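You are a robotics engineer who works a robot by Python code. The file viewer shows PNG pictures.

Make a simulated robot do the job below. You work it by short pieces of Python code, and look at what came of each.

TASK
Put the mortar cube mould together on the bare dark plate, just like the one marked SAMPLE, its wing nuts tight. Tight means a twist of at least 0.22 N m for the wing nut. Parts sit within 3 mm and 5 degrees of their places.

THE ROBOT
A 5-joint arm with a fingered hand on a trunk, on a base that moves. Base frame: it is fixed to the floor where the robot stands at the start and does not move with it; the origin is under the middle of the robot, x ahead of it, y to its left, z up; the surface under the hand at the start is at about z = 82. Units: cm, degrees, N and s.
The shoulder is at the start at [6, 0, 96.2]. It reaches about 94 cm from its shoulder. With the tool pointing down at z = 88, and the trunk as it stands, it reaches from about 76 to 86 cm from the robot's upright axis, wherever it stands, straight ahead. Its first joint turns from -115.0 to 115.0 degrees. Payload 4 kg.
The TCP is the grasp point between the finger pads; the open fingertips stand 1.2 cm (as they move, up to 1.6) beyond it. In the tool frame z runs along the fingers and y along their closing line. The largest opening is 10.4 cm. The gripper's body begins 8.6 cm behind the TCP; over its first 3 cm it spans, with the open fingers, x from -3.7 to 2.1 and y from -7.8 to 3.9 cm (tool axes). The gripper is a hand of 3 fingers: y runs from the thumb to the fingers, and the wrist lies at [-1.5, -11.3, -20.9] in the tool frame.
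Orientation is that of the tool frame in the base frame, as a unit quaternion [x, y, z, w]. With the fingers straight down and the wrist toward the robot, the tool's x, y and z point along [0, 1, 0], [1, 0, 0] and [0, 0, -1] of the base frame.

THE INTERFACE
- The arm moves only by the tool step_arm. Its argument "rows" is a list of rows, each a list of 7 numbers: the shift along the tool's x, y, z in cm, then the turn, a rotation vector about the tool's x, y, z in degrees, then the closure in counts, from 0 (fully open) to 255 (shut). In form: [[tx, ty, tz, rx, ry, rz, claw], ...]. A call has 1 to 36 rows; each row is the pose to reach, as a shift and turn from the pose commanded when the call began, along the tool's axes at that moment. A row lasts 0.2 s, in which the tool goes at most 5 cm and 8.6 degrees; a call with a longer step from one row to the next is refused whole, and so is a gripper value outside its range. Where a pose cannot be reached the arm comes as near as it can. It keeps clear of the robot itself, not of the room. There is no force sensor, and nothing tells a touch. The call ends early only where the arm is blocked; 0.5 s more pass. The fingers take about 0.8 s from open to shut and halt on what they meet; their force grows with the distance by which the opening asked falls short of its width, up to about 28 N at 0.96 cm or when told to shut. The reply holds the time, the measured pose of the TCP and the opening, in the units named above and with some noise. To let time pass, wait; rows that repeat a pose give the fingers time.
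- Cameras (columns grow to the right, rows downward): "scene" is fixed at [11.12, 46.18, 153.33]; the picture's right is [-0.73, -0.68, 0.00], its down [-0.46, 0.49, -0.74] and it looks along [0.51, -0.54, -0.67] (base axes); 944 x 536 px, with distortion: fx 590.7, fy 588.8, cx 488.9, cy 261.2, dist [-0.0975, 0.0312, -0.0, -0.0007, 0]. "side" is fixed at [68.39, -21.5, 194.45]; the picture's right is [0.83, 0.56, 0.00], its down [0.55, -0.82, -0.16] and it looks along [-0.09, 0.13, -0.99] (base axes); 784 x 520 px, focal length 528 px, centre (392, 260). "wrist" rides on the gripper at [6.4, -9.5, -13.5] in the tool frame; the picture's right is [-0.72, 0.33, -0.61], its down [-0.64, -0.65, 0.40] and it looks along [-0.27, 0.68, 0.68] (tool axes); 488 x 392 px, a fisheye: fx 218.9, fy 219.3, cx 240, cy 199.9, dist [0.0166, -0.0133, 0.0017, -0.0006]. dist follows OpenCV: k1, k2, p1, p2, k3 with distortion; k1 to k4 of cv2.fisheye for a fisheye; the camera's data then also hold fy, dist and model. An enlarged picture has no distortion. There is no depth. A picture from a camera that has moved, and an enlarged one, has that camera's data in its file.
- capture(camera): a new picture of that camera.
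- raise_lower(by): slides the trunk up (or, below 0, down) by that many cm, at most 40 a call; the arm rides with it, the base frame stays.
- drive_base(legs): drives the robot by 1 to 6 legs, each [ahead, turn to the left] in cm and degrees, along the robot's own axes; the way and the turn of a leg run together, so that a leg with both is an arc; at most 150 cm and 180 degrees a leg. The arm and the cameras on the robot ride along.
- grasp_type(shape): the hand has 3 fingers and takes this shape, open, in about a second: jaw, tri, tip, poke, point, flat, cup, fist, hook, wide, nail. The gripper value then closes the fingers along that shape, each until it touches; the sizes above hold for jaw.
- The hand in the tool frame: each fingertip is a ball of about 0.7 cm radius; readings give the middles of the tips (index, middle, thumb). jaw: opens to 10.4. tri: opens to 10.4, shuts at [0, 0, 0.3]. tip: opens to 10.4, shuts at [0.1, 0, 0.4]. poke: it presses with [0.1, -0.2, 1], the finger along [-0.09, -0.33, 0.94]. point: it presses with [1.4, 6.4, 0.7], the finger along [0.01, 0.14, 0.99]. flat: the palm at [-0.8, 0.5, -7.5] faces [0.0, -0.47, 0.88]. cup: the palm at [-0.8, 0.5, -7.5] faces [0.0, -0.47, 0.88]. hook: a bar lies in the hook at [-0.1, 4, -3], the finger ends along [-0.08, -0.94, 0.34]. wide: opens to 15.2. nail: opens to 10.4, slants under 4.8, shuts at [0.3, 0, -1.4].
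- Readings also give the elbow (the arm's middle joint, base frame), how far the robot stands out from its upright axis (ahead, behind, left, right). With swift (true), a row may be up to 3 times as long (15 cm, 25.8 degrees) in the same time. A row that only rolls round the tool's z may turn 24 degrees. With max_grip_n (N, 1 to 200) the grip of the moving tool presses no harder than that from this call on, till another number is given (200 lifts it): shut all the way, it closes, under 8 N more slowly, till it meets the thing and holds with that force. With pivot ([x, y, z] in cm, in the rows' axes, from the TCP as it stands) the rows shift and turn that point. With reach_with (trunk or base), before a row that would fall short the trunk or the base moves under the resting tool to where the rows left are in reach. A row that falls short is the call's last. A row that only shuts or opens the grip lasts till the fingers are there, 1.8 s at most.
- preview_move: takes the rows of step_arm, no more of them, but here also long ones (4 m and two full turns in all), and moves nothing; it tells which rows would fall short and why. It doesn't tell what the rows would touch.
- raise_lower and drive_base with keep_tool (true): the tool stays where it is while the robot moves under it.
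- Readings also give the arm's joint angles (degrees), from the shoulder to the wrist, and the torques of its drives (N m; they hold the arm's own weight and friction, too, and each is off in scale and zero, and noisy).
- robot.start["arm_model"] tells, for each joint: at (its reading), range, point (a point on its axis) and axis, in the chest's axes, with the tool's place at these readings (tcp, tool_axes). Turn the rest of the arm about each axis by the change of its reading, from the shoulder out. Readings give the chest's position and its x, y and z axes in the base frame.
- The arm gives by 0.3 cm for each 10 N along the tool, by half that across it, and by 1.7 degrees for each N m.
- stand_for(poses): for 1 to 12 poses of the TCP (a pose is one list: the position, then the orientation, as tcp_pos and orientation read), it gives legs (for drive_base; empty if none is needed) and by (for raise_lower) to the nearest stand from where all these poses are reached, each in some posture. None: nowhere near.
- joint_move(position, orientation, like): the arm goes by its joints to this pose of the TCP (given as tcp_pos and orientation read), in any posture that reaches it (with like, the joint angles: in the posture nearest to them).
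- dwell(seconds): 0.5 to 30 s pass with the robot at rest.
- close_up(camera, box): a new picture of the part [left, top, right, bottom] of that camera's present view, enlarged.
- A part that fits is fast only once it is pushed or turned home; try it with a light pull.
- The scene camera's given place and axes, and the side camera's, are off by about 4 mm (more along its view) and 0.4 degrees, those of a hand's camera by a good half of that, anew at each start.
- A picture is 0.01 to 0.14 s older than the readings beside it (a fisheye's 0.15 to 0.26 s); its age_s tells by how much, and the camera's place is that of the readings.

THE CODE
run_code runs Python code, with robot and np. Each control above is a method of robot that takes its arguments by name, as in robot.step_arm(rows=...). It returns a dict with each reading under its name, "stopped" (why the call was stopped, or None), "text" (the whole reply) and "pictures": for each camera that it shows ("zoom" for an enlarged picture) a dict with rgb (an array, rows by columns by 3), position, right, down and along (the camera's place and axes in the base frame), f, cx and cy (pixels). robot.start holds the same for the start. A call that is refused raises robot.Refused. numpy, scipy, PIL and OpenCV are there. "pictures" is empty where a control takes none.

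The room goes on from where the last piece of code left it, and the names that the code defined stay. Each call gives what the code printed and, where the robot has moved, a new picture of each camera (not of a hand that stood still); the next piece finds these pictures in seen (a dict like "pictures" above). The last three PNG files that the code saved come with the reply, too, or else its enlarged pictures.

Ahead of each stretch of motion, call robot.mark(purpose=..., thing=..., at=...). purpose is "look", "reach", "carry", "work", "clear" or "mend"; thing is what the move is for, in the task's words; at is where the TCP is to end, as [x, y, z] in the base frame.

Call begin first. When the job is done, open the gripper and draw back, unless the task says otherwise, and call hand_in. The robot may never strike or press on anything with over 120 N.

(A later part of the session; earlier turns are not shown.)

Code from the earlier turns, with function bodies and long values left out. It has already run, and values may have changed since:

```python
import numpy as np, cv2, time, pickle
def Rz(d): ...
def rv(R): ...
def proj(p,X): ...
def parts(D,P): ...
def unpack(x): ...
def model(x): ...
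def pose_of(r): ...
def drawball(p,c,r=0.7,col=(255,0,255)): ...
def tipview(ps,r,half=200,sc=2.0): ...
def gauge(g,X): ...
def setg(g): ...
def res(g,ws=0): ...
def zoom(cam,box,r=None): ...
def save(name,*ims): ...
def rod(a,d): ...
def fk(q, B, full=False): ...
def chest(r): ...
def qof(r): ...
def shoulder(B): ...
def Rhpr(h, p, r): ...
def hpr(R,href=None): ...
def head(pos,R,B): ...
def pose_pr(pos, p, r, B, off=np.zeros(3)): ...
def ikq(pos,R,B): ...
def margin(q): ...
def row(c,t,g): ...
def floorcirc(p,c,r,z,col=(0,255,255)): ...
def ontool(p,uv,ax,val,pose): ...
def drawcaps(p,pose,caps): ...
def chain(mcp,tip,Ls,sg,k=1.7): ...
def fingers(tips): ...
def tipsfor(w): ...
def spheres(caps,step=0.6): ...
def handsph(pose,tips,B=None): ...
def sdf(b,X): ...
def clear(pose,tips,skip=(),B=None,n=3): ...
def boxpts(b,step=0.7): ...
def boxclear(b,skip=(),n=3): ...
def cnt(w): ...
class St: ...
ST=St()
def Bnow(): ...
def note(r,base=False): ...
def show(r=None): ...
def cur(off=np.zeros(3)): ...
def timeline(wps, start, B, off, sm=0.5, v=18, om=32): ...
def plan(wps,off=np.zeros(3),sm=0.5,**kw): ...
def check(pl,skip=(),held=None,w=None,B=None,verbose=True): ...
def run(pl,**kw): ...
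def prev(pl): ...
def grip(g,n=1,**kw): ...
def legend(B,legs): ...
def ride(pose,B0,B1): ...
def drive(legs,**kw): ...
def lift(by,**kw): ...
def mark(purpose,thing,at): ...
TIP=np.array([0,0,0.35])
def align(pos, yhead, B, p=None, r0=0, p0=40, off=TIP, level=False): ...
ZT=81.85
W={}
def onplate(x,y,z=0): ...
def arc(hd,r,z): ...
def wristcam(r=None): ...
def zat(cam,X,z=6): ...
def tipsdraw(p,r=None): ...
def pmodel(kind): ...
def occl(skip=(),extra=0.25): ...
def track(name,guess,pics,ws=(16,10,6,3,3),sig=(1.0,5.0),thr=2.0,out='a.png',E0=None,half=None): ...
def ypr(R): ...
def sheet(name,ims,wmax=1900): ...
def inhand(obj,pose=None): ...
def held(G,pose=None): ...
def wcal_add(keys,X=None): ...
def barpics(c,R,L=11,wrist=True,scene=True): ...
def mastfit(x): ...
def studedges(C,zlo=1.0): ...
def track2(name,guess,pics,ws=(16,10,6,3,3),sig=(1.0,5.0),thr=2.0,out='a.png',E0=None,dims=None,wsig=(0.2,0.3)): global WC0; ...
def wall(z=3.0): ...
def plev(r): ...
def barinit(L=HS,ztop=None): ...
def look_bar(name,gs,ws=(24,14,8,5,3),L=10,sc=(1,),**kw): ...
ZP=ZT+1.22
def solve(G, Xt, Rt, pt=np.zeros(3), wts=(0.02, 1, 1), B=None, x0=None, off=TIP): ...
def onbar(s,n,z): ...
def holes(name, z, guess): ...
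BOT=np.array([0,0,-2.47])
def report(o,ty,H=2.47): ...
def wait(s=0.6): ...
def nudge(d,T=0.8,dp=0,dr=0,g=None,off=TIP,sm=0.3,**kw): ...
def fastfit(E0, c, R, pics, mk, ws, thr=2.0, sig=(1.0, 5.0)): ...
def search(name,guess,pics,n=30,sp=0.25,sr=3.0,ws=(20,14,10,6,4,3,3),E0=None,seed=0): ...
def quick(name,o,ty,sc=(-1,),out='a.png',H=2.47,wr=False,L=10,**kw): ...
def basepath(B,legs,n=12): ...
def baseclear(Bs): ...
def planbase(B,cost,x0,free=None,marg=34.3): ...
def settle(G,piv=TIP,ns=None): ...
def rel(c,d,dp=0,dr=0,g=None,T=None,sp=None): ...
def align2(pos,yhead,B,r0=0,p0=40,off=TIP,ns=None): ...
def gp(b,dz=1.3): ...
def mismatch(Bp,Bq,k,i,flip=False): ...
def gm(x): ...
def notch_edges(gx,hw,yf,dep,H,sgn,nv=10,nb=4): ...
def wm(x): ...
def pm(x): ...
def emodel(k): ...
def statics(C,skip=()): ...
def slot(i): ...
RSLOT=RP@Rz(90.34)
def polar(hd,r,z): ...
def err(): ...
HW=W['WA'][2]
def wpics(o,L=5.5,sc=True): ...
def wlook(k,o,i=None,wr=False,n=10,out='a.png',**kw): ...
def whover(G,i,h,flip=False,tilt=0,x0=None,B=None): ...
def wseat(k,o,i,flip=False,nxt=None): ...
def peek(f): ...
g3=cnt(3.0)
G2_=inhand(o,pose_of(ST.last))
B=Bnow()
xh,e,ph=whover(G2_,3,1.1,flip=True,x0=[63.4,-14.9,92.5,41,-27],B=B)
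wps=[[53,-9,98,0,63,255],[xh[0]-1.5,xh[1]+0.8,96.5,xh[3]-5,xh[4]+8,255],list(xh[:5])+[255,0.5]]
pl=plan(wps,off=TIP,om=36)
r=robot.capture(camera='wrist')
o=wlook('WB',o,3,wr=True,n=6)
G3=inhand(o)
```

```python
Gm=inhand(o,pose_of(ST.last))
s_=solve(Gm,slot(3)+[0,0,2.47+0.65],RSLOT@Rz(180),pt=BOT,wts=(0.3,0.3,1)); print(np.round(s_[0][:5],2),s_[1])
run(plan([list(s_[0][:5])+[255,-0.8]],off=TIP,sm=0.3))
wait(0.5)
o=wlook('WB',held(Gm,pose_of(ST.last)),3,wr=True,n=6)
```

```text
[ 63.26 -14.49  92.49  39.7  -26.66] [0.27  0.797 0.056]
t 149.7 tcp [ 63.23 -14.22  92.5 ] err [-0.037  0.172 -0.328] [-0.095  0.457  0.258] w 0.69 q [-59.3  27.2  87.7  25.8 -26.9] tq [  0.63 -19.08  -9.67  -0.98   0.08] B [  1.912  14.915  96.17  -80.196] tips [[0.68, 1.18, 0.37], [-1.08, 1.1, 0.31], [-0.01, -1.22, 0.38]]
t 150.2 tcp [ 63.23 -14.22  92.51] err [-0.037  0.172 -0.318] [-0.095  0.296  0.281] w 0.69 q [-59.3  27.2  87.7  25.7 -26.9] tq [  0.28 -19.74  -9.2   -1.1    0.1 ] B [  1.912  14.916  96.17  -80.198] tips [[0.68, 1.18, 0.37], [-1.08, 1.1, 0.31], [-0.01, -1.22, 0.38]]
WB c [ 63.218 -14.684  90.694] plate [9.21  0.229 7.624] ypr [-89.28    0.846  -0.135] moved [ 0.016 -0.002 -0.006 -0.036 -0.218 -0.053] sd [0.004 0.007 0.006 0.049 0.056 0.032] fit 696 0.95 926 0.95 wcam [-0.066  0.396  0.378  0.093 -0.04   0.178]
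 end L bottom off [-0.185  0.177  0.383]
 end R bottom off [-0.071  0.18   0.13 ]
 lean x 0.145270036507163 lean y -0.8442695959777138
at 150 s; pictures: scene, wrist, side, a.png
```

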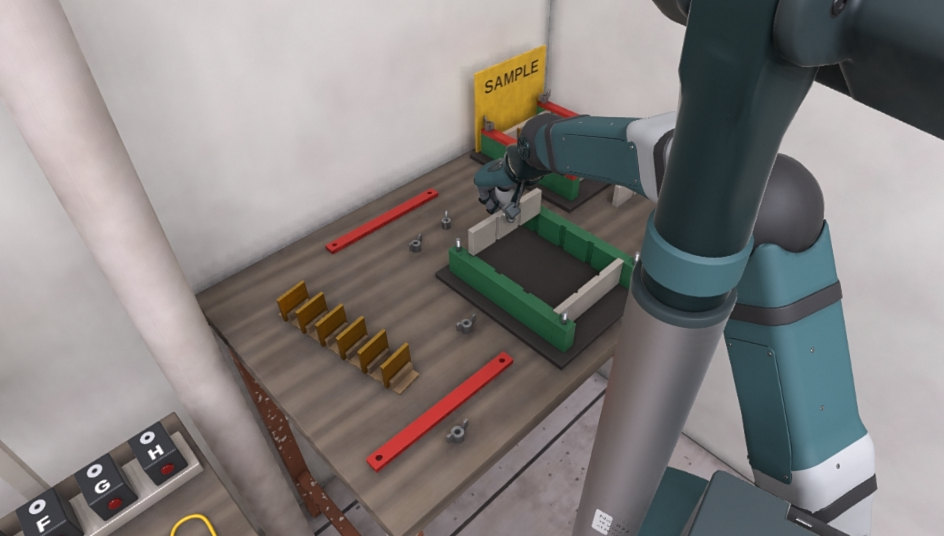

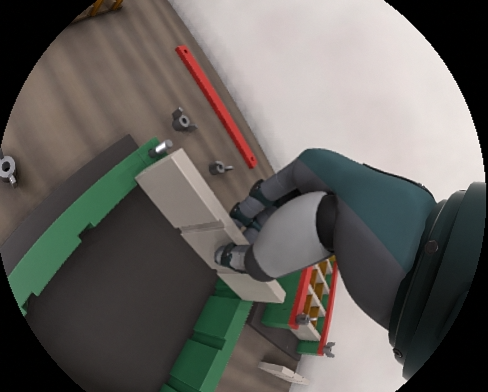

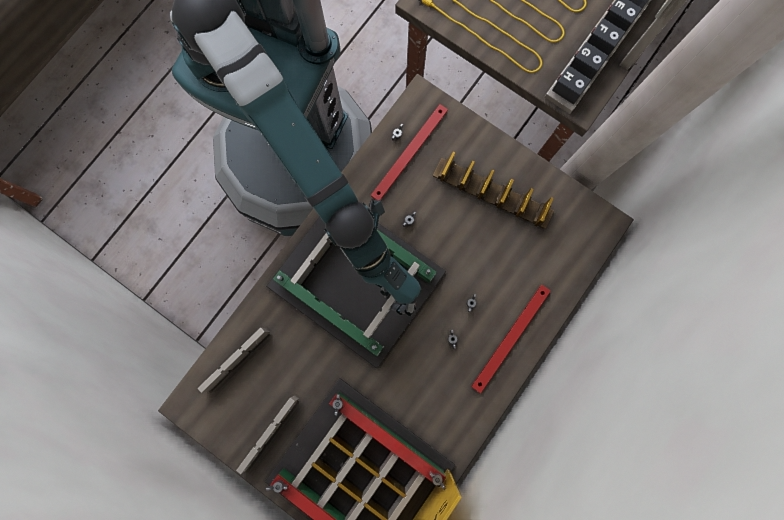

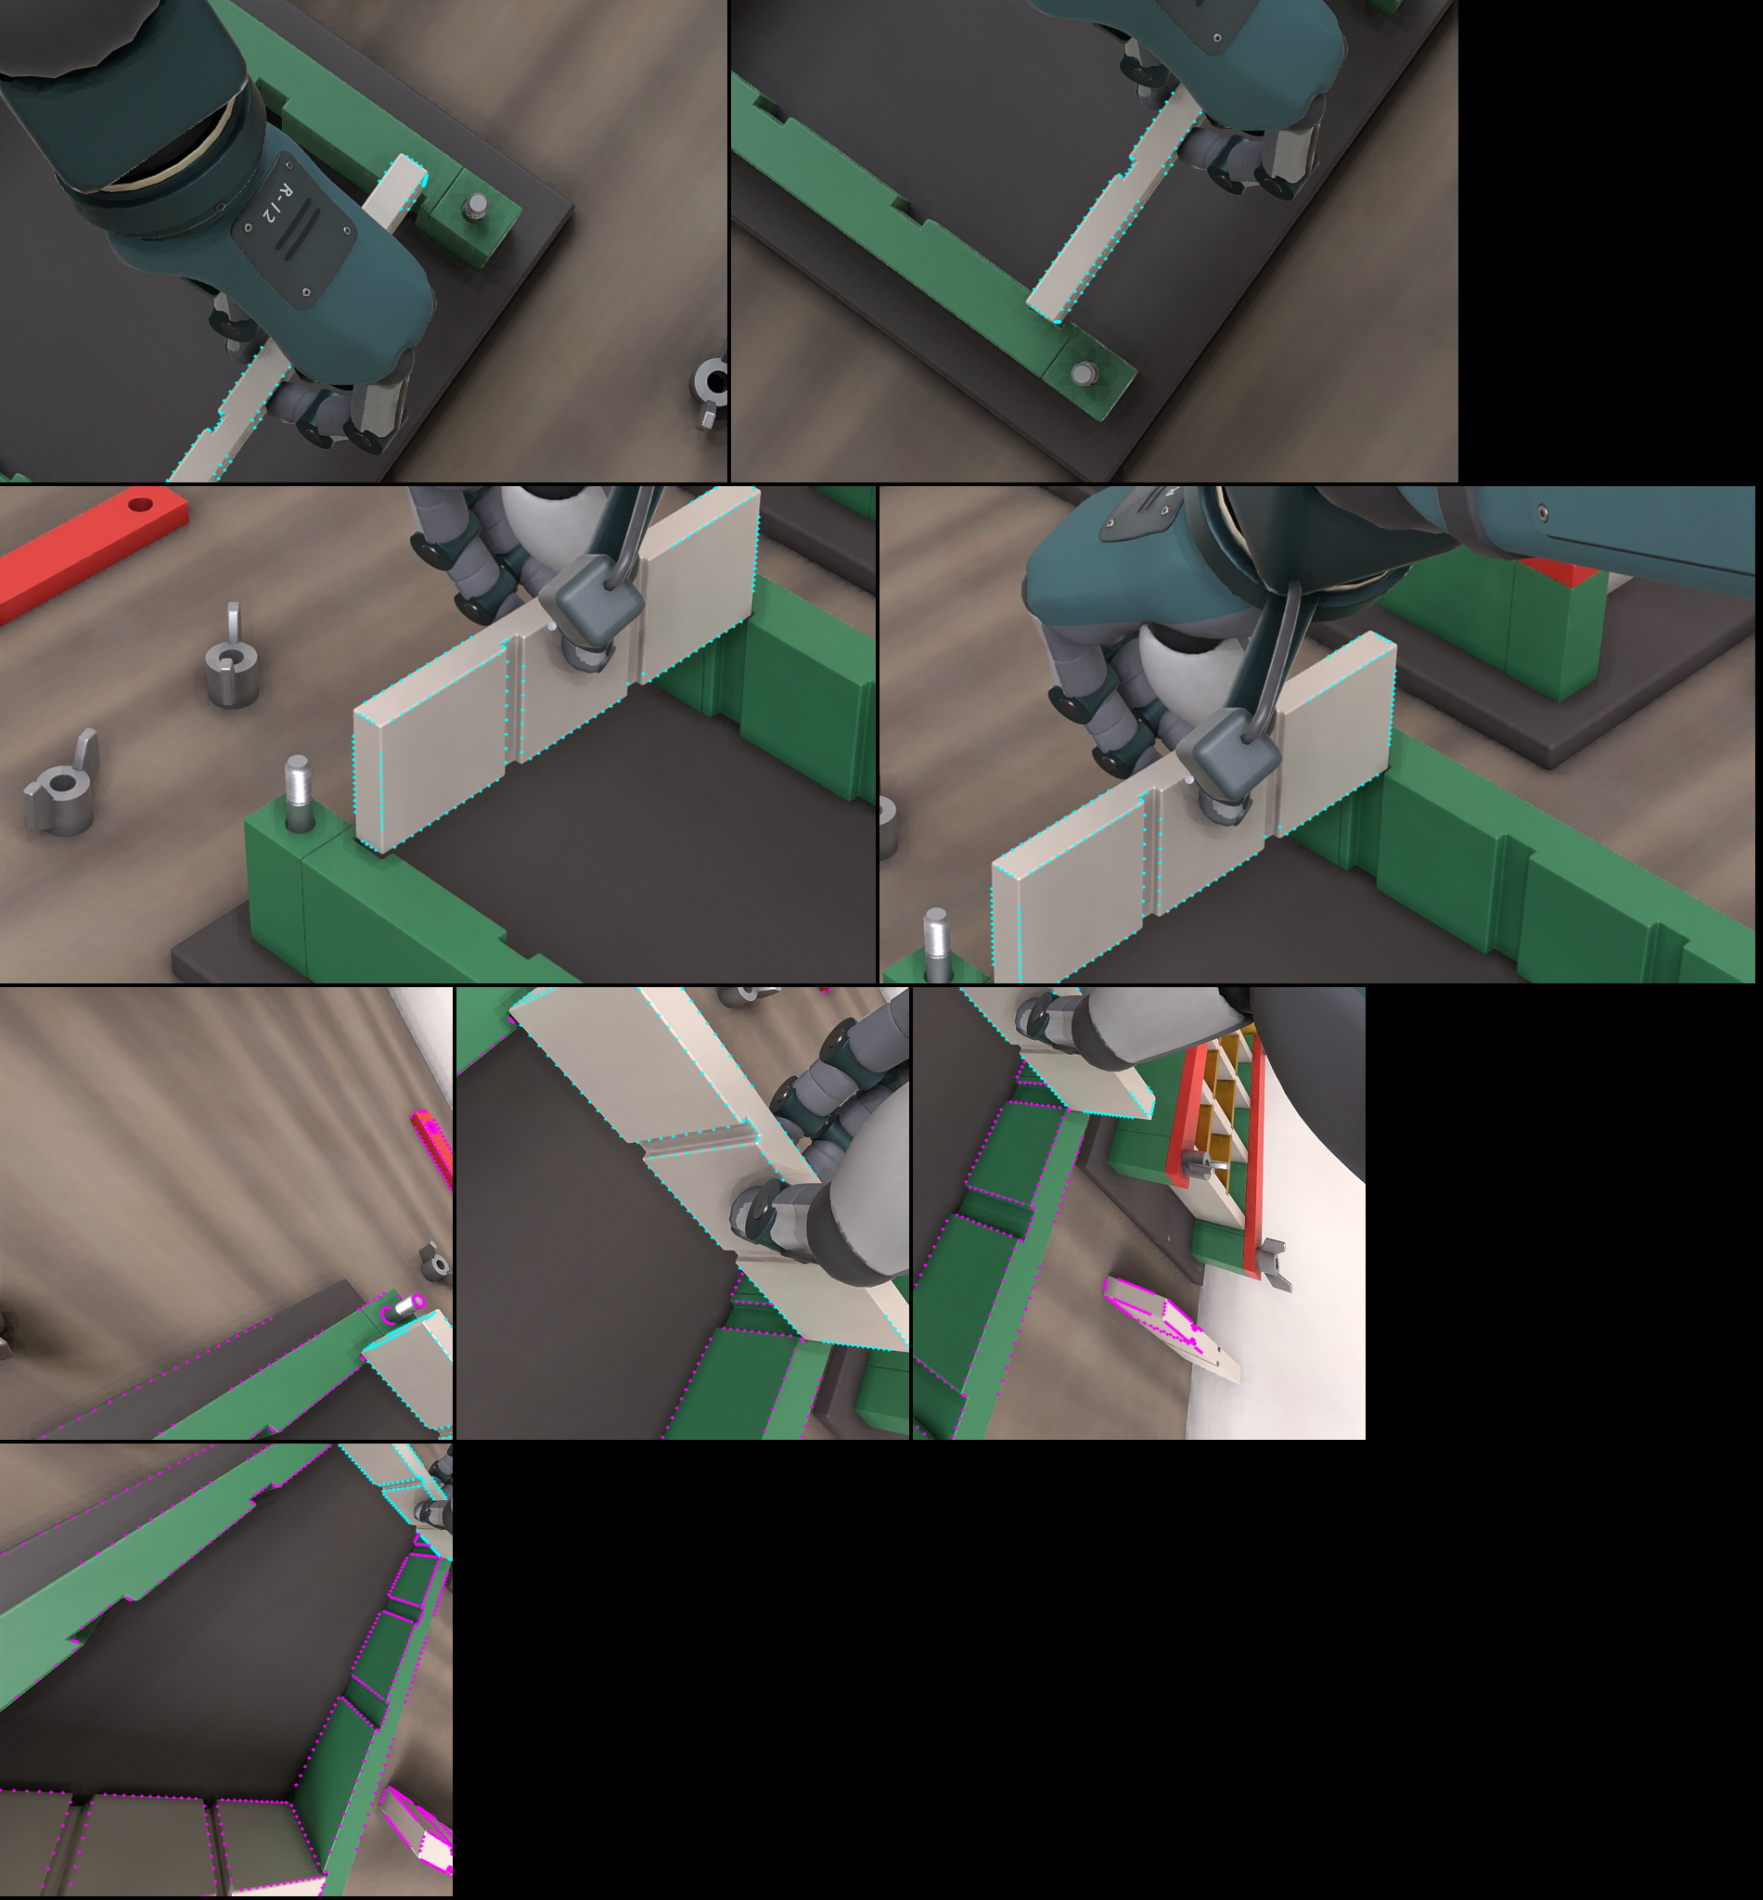

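```python
Gc=inhand(o)
s_=solve(Gc,slot(3)+[0,0,2.47+0.3],RSLOT@Rz(180),pt=BOT,wts=(0.3,0.3,1)); print(np.round(s_[0][:5],2),s_[1],cur(TIP))
x=np.array(s_[0][:5])
mark('carry','second outer long wall',[x[0],x[1],x[2]-5.2])
run(plan([list(x)+[255,-0.6],[x[0],x[1],x[2]-1.0,x[3],x[4],255,-1.0]],off=TIP,sm=0.3))
o=wlook('WB',held(Gc),3,wr=True,n=6)
```

```text
[ 63.35 -14.68  92.54  40.1  -26.42] [0.293 0.861 0.061] [ 63.265 -14.492  92.492  39.704 -26.664]
t 152.4 tcp [ 63.3  -14.38  91.41] err [-0.055  0.195 -0.461] [ 0.224  0.631 -0.037] w 0.69 q [-59.1  27.9  88.3  24.3 -26.4] tq [  0.69 -19.61  -9.38  -1.12   0.07] B [  1.913  14.917  96.17  -80.199] tips [[0.68, 1.18, 0.37], [-1.08, 1.1, 0.31], [-0.01, -1.22, 0.38]]
WB c [ 63.332 -14.83   89.764] plate [9.329 0.088 6.694] ypr [-89.844   0.985   0.291] moved [ 0.015 -0.028  0.02   0.089 -0.266  0.048] sd [0.005 0.007 0.007 0.051 0.081 0.034] fit 688 0.92 876 0.95 wcam [-0.12   0.365  0.26   0.03  -0.138  0.099]
 end L bottom off [ 0.038  0.042 -0.526]
 end R bottom off [-0.017  0.045 -0.82 ]
 lean x -0.2879886109965553 lean y -0.9857564573002953
at 152 s; pictures: scene, wrist, side, a.png
```

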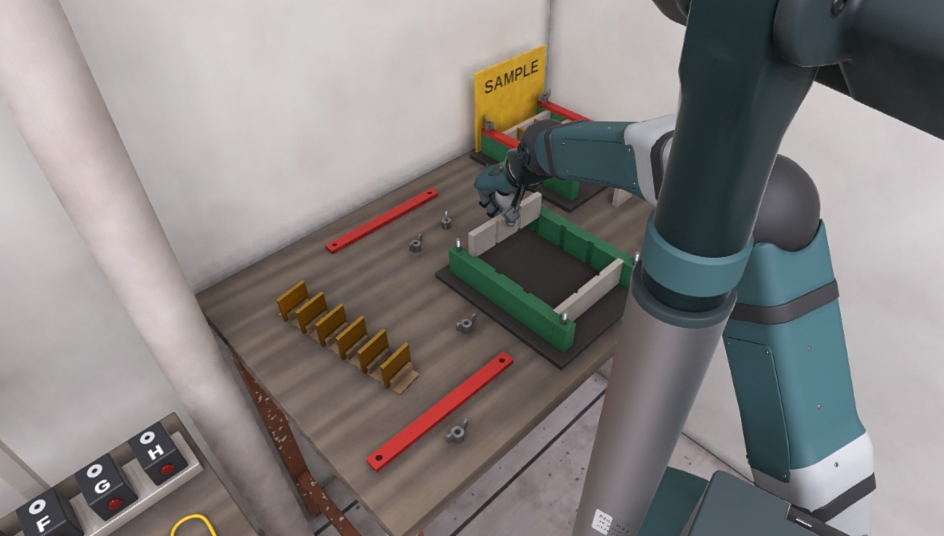

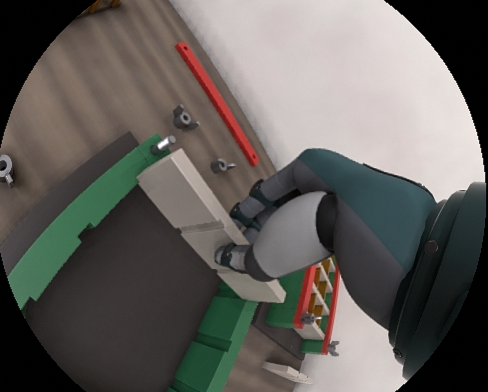

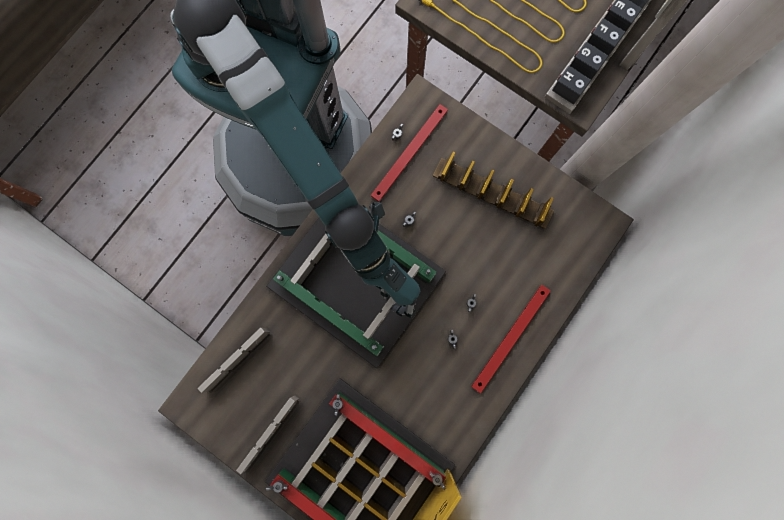

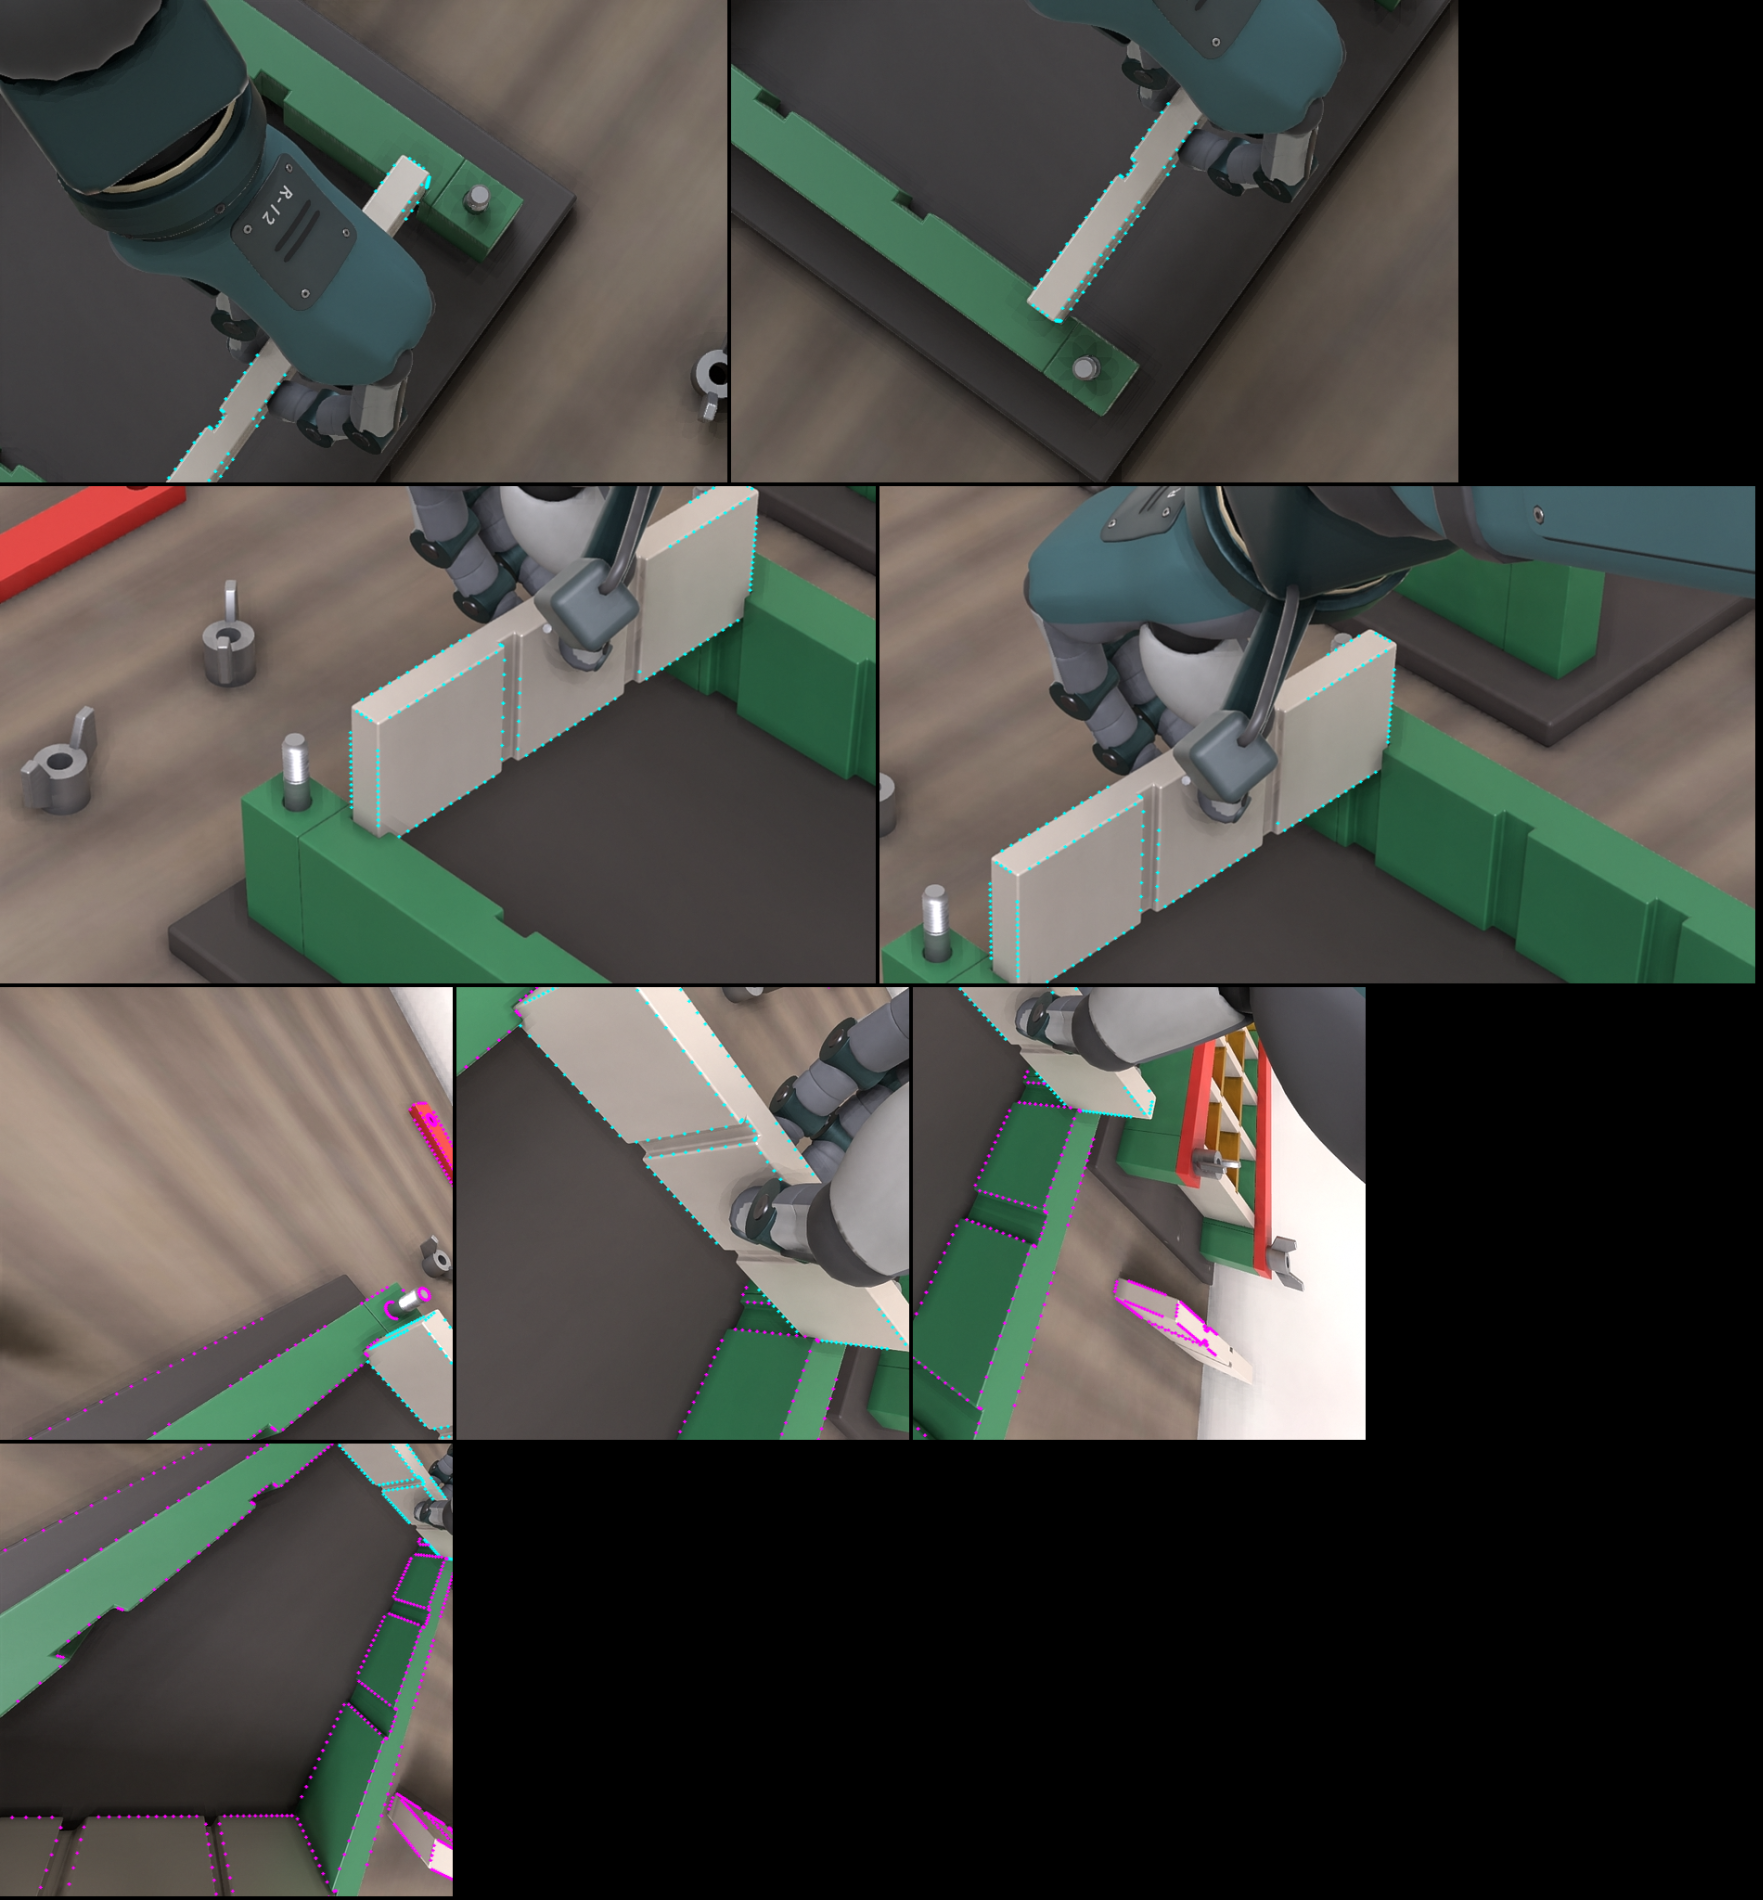

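```python
c=cur(TIP)
run(plan([rel(c,(0.04,-0.02,-3.6),T=1.4),rel(c,(0.06,-0.02,-4.65),T=0.8)],off=TIP,sm=0.3),max_grip_n=9)
o=wlook('WB',(slot(3),RSLOT@Rz(180)),3,wr=False,n=6)
```

```text
t 155.2 tcp [ 63.36 -14.34  87.33] err [-0.054  0.258  0.109] [0.223 0.333 0.17 ] w 0.67 q [-59.2  30.9  91.1  18.3 -26.4] tq [  1.5  -14.33  -5.28  -0.23   0.02] B [  1.907  14.921  96.173 -80.2  ] tips [[0.65, 1.18, 0.39], [-0.97, 1.05, 0.21], [-0.01, -1.22, 0.38]]
WB c [ 63.368 -14.781  85.514] plate [9.364 0.138 2.444] ypr [-90.005   0.085   0.331] moved [-0.001 -0.     0.002  0.002  0.009  0.004] sd [0.006 0.01  0.008 0.073 0.105 0.053] fit 247 1.0 12 1.0 wcam [-0.102  0.367  0.286  0.053 -0.116  0.129]
 end L bottom off [ 0.098  0.055 -4.91 ]
 end R bottom off [-0.005  0.055 -4.936]
 lean x -0.33118830112625525 lean y -0.08461118694209403
at 155 s; pictures: scene, wrist, side, a.png
```

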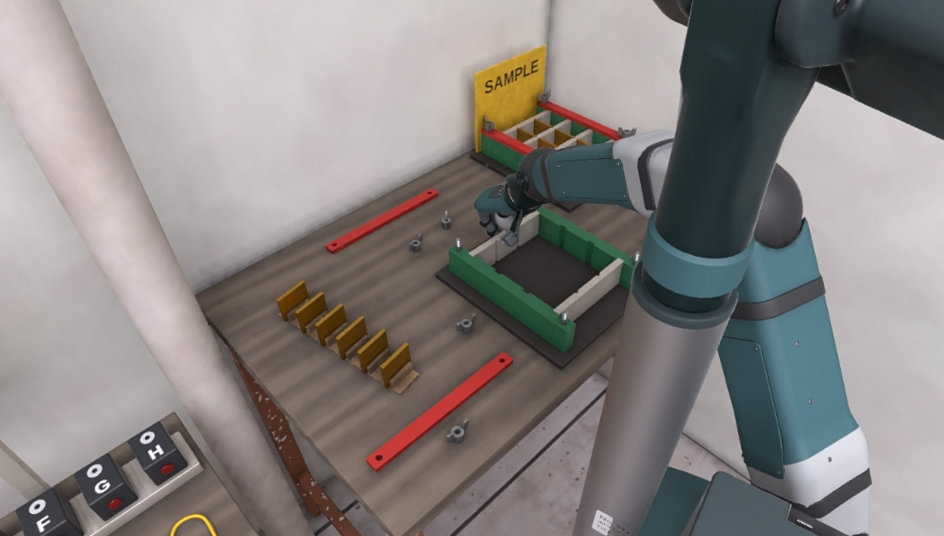

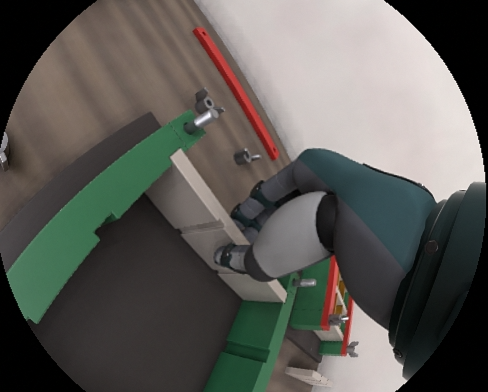

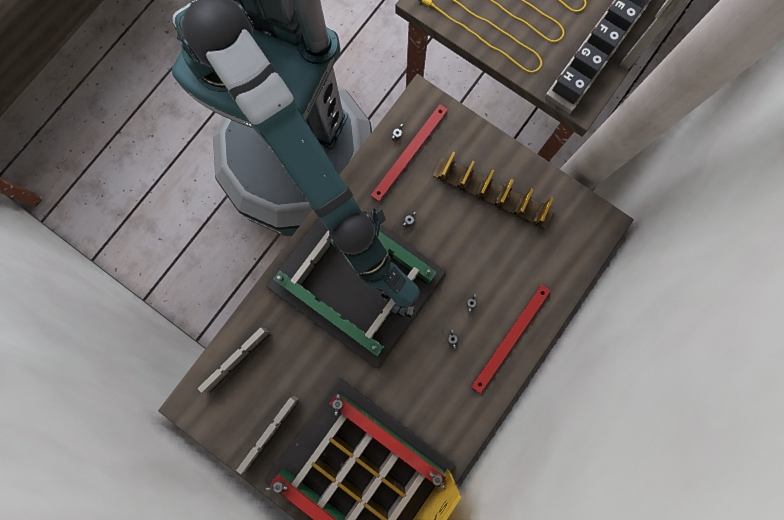

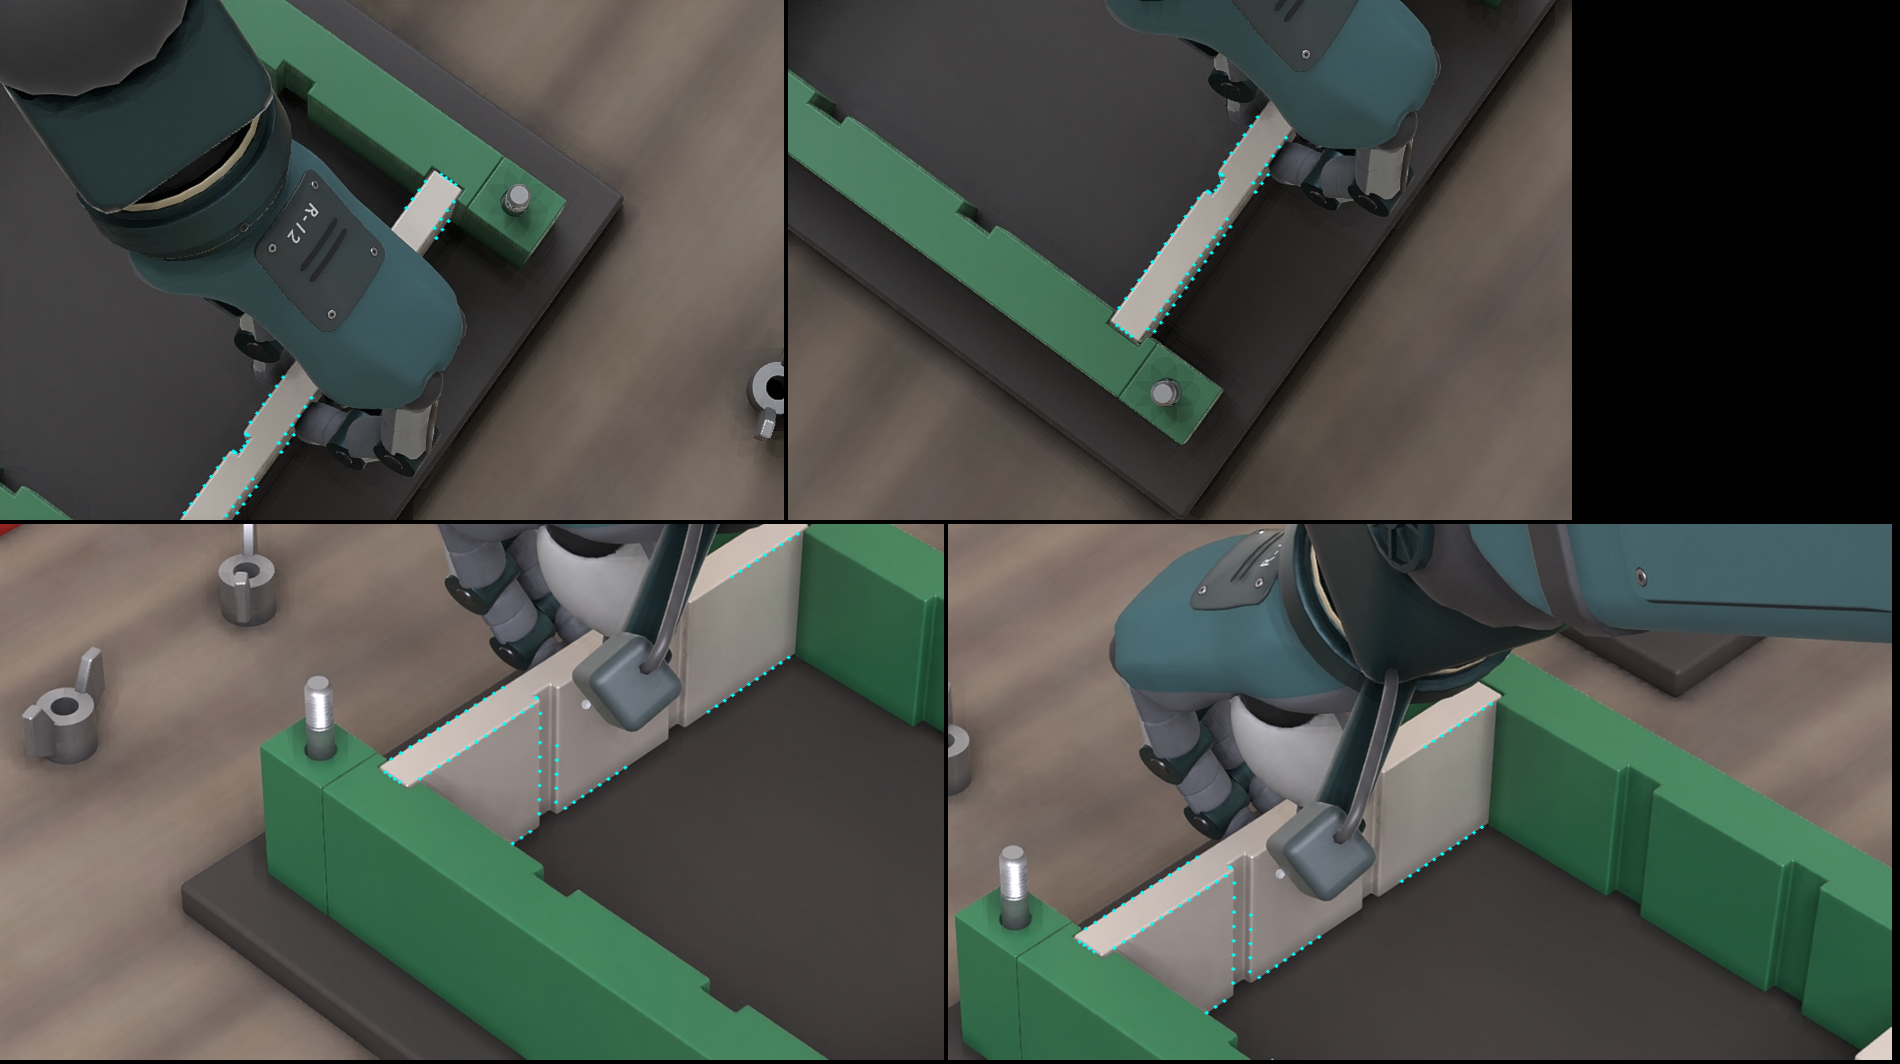

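```python
W['WB']=(o[0],o[1],np.array(HW))
B=Bnow()
for d in (36,39,41):
    Bp=legend(B,[[d,0]])
    X=gp(W['WD']); x,pose=align2(X,87.4-90,Bp); 
    print(d,Bp,x,np.round(ikq(*pose,Bp)),clear(pose,tipsfor(3.0),B=Bp),baseclear([Bp]))
    Gd=inhand(W['WD'][:2],pose)
    for e in (-32,-35,-38,-41):
        Bq=legend(Bp,[[e,0]])
        s_=solve(Gd,slot(2),RSLOT,wts=(0.02,1,1),B=Bq,x0=[57,-14.7,87,40,-25]); print('   ',e,np.round(s_[0][:5],1),s_[1])
```

```text
Traceback (most recent call last):
  File "code82", line 6, in <module>
    print(d,Bp,x,np.round(ikq(*pose,Bp)),clear(pose,tipsfor(3.0),B=Bp),baseclear([Bp]))
                                                                       ~~~~~~~~~^^^^^^
TypeError: list indices must be integers or slices, not tuple
at 155 s; pictures: none, as the robot has not moved
```

```python
def stands(k,i,ds,es):
  for d in ds:
    Bp=legend(B,[[d,0]])
    X=gp(W[k]); x,pose=align2(X,ypr(W[k][1])[0]-90,Bp); 
    print(k,d,Bp,x,np.round(ikq(*pose,Bp)),clear(pose,tipsfor(3.0),B=Bp),baseclear(np.array([Bp])))
    Gd=inhand(W[k][:2],pose)
    for e in es:
        Bq=legend(Bp,[[e,0]])
        s_=solve(Gd,slot(i),RSLOT,wts=(0.02,1,1),B=Bq,x0=[57,-14.7,87,40,-25]); print('   ',e,np.round(s_[0][:5],1),s_[1])
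stands('WD',2,(36,39,41),(-35,-38,-41))
stands('WC',1,(25,28,31),(-22,-25,-28))
```

```text
WD 36 [  8.035 -20.553  96.173 -80.2  ] [ 42.083 -32.619] [-55.  15. 119.   4. -33.] [(-0.55, 'sample'), (0.86, 'WD'), (2.8, 'table')] [42.247]
    -35 [ 56.9 -14.6  86.8  48.9 -28.8] [-7.322 -0.008  0.008]
    -38 [ 57.1 -14.6  86.8  43.2 -31.9] [-1.195 -0.001  0.001]
    -41 [ 57.2 -14.6  86.8  39.  -34.7] [ 3.336  0.003 -0.002]
WD 39 [  8.546 -23.509  96.173 -80.2  ] [ 41.214 -29.341] [-57.  13. 121.   4. -29.] [(-0.55, 'sample'), (0.86, 'WD'), (2.82, 'table')] [39.291]
    -35 [ 56.9 -14.6  86.8  48.5 -25.7] [-7.676 -0.01   0.009]
    -38 [ 57.1 -14.6  86.8  41.9 -29. ] [-0.715 -0.001  0.001]
    -41 [ 57.2 -14.6  86.8  37.3 -31.8] [ 4.245  0.004 -0.003]
WD 41 [  8.886 -25.48   96.173 -80.2  ] [ 40.683 -27.071] [-59.  12. 123.   5. -27.] [(-0.55, 'sample'), (0.86, 'WD'), (2.84, 'table')] [37.32]
    -35 [ 56.9 -14.6  86.8  48.3 -23.6] [-7.982 -0.012  0.01 ]
    -38 [ 57.1 -14.6  86.8  41.  -26.9] [-0.317 -0.     0.   ]
    -41 [ 57.2 -14.6  86.8  36.  -29.8] [ 4.982  0.005 -0.004]
WC 25 [  6.163  -9.714  96.173 -80.2  ] [ 42.539 -34.178] [-45.   2. 136.  -1. -34.] [(0.86, 'WC'), (2.78, 'table'), (8.84, 'WD')] [50.957]
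    -22 [ 50.6 -14.3  86.8  51.1 -29.3] [-9.302 -0.011  0.01 ]
    -25 [ 50.8 -14.3  86.8  44.6 -32.9] [-2.271 -0.002  0.002]
    -28 [ 50.9 -14.3  86.8  40.  -35.9] [ 2.772  0.002 -0.002]
WC 28 [  6.673 -12.67   96.173 -80.2  ] [ 41.578 -30.77 ] [-47.  -1. 139.  -0. -31.] [(0.86, 'WC'), (2.81, 'table'), (8.87, 'WD')] [50.13]
    -22 [ 50.6 -14.3  86.8  51.5 -25.8] [-10.583  -0.014   0.014]
    -25 [ 50.8 -14.3  86.8  43.7 -29.5] [-2.305 -0.002  0.002]
    -28 [ 50.9 -14.3  86.8  38.5 -32.8] [ 3.352  0.003 -0.003]
WC 31 [  7.184 -15.626  96.173 -80.2  ] [ 40.691 -27.106] [-50.  -4. 142.   1. -27.] [(0.86, 'WC'), (2.84, 'table'), (8.91, 'WD')] [47.174]
    -22 [ 50.6 -14.3  86.8  52.3 -22.2] [-12.181  -0.02    0.018]
    -25 [ 50.8 -14.3  86.8  42.7 -26.1] [-2.159 -0.003  0.002]
    -28 [ 50.9 -14.3  86.8  36.7 -29.4] [ 4.261  0.004 -0.003]
at 155 s; pictures: none, as the robot has not moved
```

```python
smp=W.pop('sample'); SC=smp[0].copy(); SR=smp[1]
def sbox(x,y,z0,z1,hx,hy): return (np.r_[(SC+SR@np.array([x,y,0]))[:2],(z0+z1)/2],SR,np.array([hx,hy,(z1-z0)/2]))
W['sm_plate']=sbox(0,0,ZT,ZP,14.6,12.6); W['sm_body']=sbox(0,0,ZP,88.0,10.1,9.3)
for s in (1,-1):
    W['sm_bar%d'%s]=sbox(0,9.28*s,ZP,89.0,13.1,1.1)
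    for t in (1,-1): W['sm_nut%d%d'%(s,t)]=sbox(11.69*t,9.28*s,89,91.8,2.1,2.1)
Bp=legend(B,[[40,0]])
X=gp(W['WD']); x,pose=align2(X,87.4-90,Bp)
print(clear(pose,tipsfor(3.0),B=Bp,n=5))
pre=ride((np.array([X[0],X[1],94.0]),np.eye(3)),Bp,B)[0]; print(pre)
c=cur(TIP)
pl=plan([[None]*5+[g3,-0.6],[c[0],c[1],90.6,c[3],c[4],g3,0.6],[c[0]-1.5,c[1]+0.5,93.5,c[3],c[4],g3],[pre[0],pre[1],94,x[0],x[1],g3]],off=TIP)
check(pl)
p=zat('side',SC+[-10,0,0],z=3); 
im=p['rgb'].copy()
for k in W:
    if k.startswith('sm_'):
        for uv in proj(p,boxpts(W[k],0.7)): 
            if 0<=uv[0]<im.shape[1] and 0<=uv[1]<im.shape[0] and k in('sm_body','sm_nut1-1','sm_nut-1-1'): im[int(uv[1]),int(uv[0])]=(0,255,255)
save('a.png',im)
```

```text
[(0.87, 'WD'), (2.2, 'sm_nut-1-1'), (2.83, 'table'), (3.03, 'sm_plate'), (3.36, 'sm_bar-1')]
[ 50.304 -10.824  94.   ]
rows 12 joint margin 22.6 q_end [-57.979   4.647 116.388  18.037 -28.17 ] hand [(-0.51, 'WB', 0), (2.88, 'plate', 0), (4.1, 'table', 0), (5.29, 'sFL', 0), (5.89, 'WA', 11)] held []
at 155 s; pictures: a.png
```

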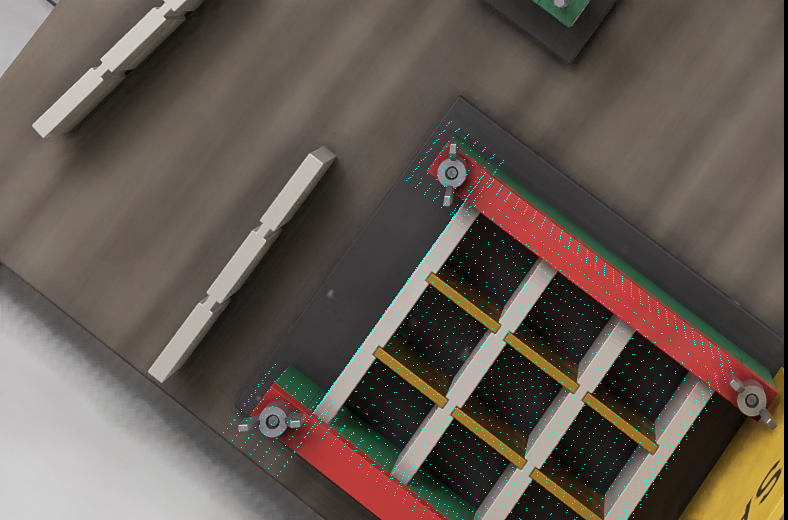

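```python
mark('clear','second outer long wall',pre)
run(pl)
mark('reach','inner long wall',[X[0],X[1],94])
drive([[40,0]])
B=Bnow()
od=wlook('WD',W['WD'],None,wr=True,n=4,out='a.png')
o=wlook('WB',W['WB'],3,wr=False,n=4,out='b.png'); W['WB']=(o[0],o[1],np.array(HW))
```

```text
t 158.5 tcp [ 50.08 -10.5   93.82] err [-0.222  0.216 -0.513] [0.289 0.701 0.018] w 2.77 q [-58.1   4.9 116.7  18.2 -28.2] tq [  0.73 -10.36  -7.82  -0.68   0.1 ] B [  1.905  14.921  96.173 -80.2  ] tips [[0.65, 2.22, 0.41], [-1.04, 2.17, 0.36], [-0.09, -2.32, 0.28]]
wanted [  8.713 -24.495  96.173 -80.2  ] got [  8.79  -25.11   96.23  -80.479] [8.91, -25.15, -80.5]
t 161.1 tcp [ 56.8  -50.7   93.85] err [-0.221  0.217 -0.513] [0.118 0.688 0.216] w 2.77 q [-58.1   4.9 116.6  18.3 -28.2] tq [  1.06 -11.27  -7.4   -0.81   0.06] B [  8.79  -25.11   96.23  -80.479] tips [[0.65, 2.22, 0.41], [-1.04, 2.17, 0.36], [-0.09, -2.32, 0.28]]
WD c [ 57.117 -50.242  84.313] plate [  4.571 -35.549   1.243] ypr [89.806 -0.01  -0.167] moved [-0.001  0.003 -0.002  0.038 -0.01  -0.031] sd [0.003 0.005 0.005 0.049 0.053 0.026] fit 1095 0.93 106 0.87 wcam [-0.076  0.561  0.403  0.313  0.179  0.095]
WB c [ 63.364 -14.775  85.524] plate [9.359 0.144 2.454] ypr [-89.963   0.066   0.279] moved [ 0.001 -0.007 -0.004 -0.008 -0.005 -0.016] sd [0.004 0.007 0.005 0.056 0.088 0.037] fit 480 1.0 12 1.0 wcam [-0.084  0.503  0.368  0.235  0.091  0.106]
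 end L bottom off [ 0.085  0.06  -4.903]
 end R bottom off [-0.006  0.06  -4.923]
 lean x -0.2793008242399005 lean y -0.0656845794485649
at 161 s; pictures: scene, wrist, side, a.png, b.png
```

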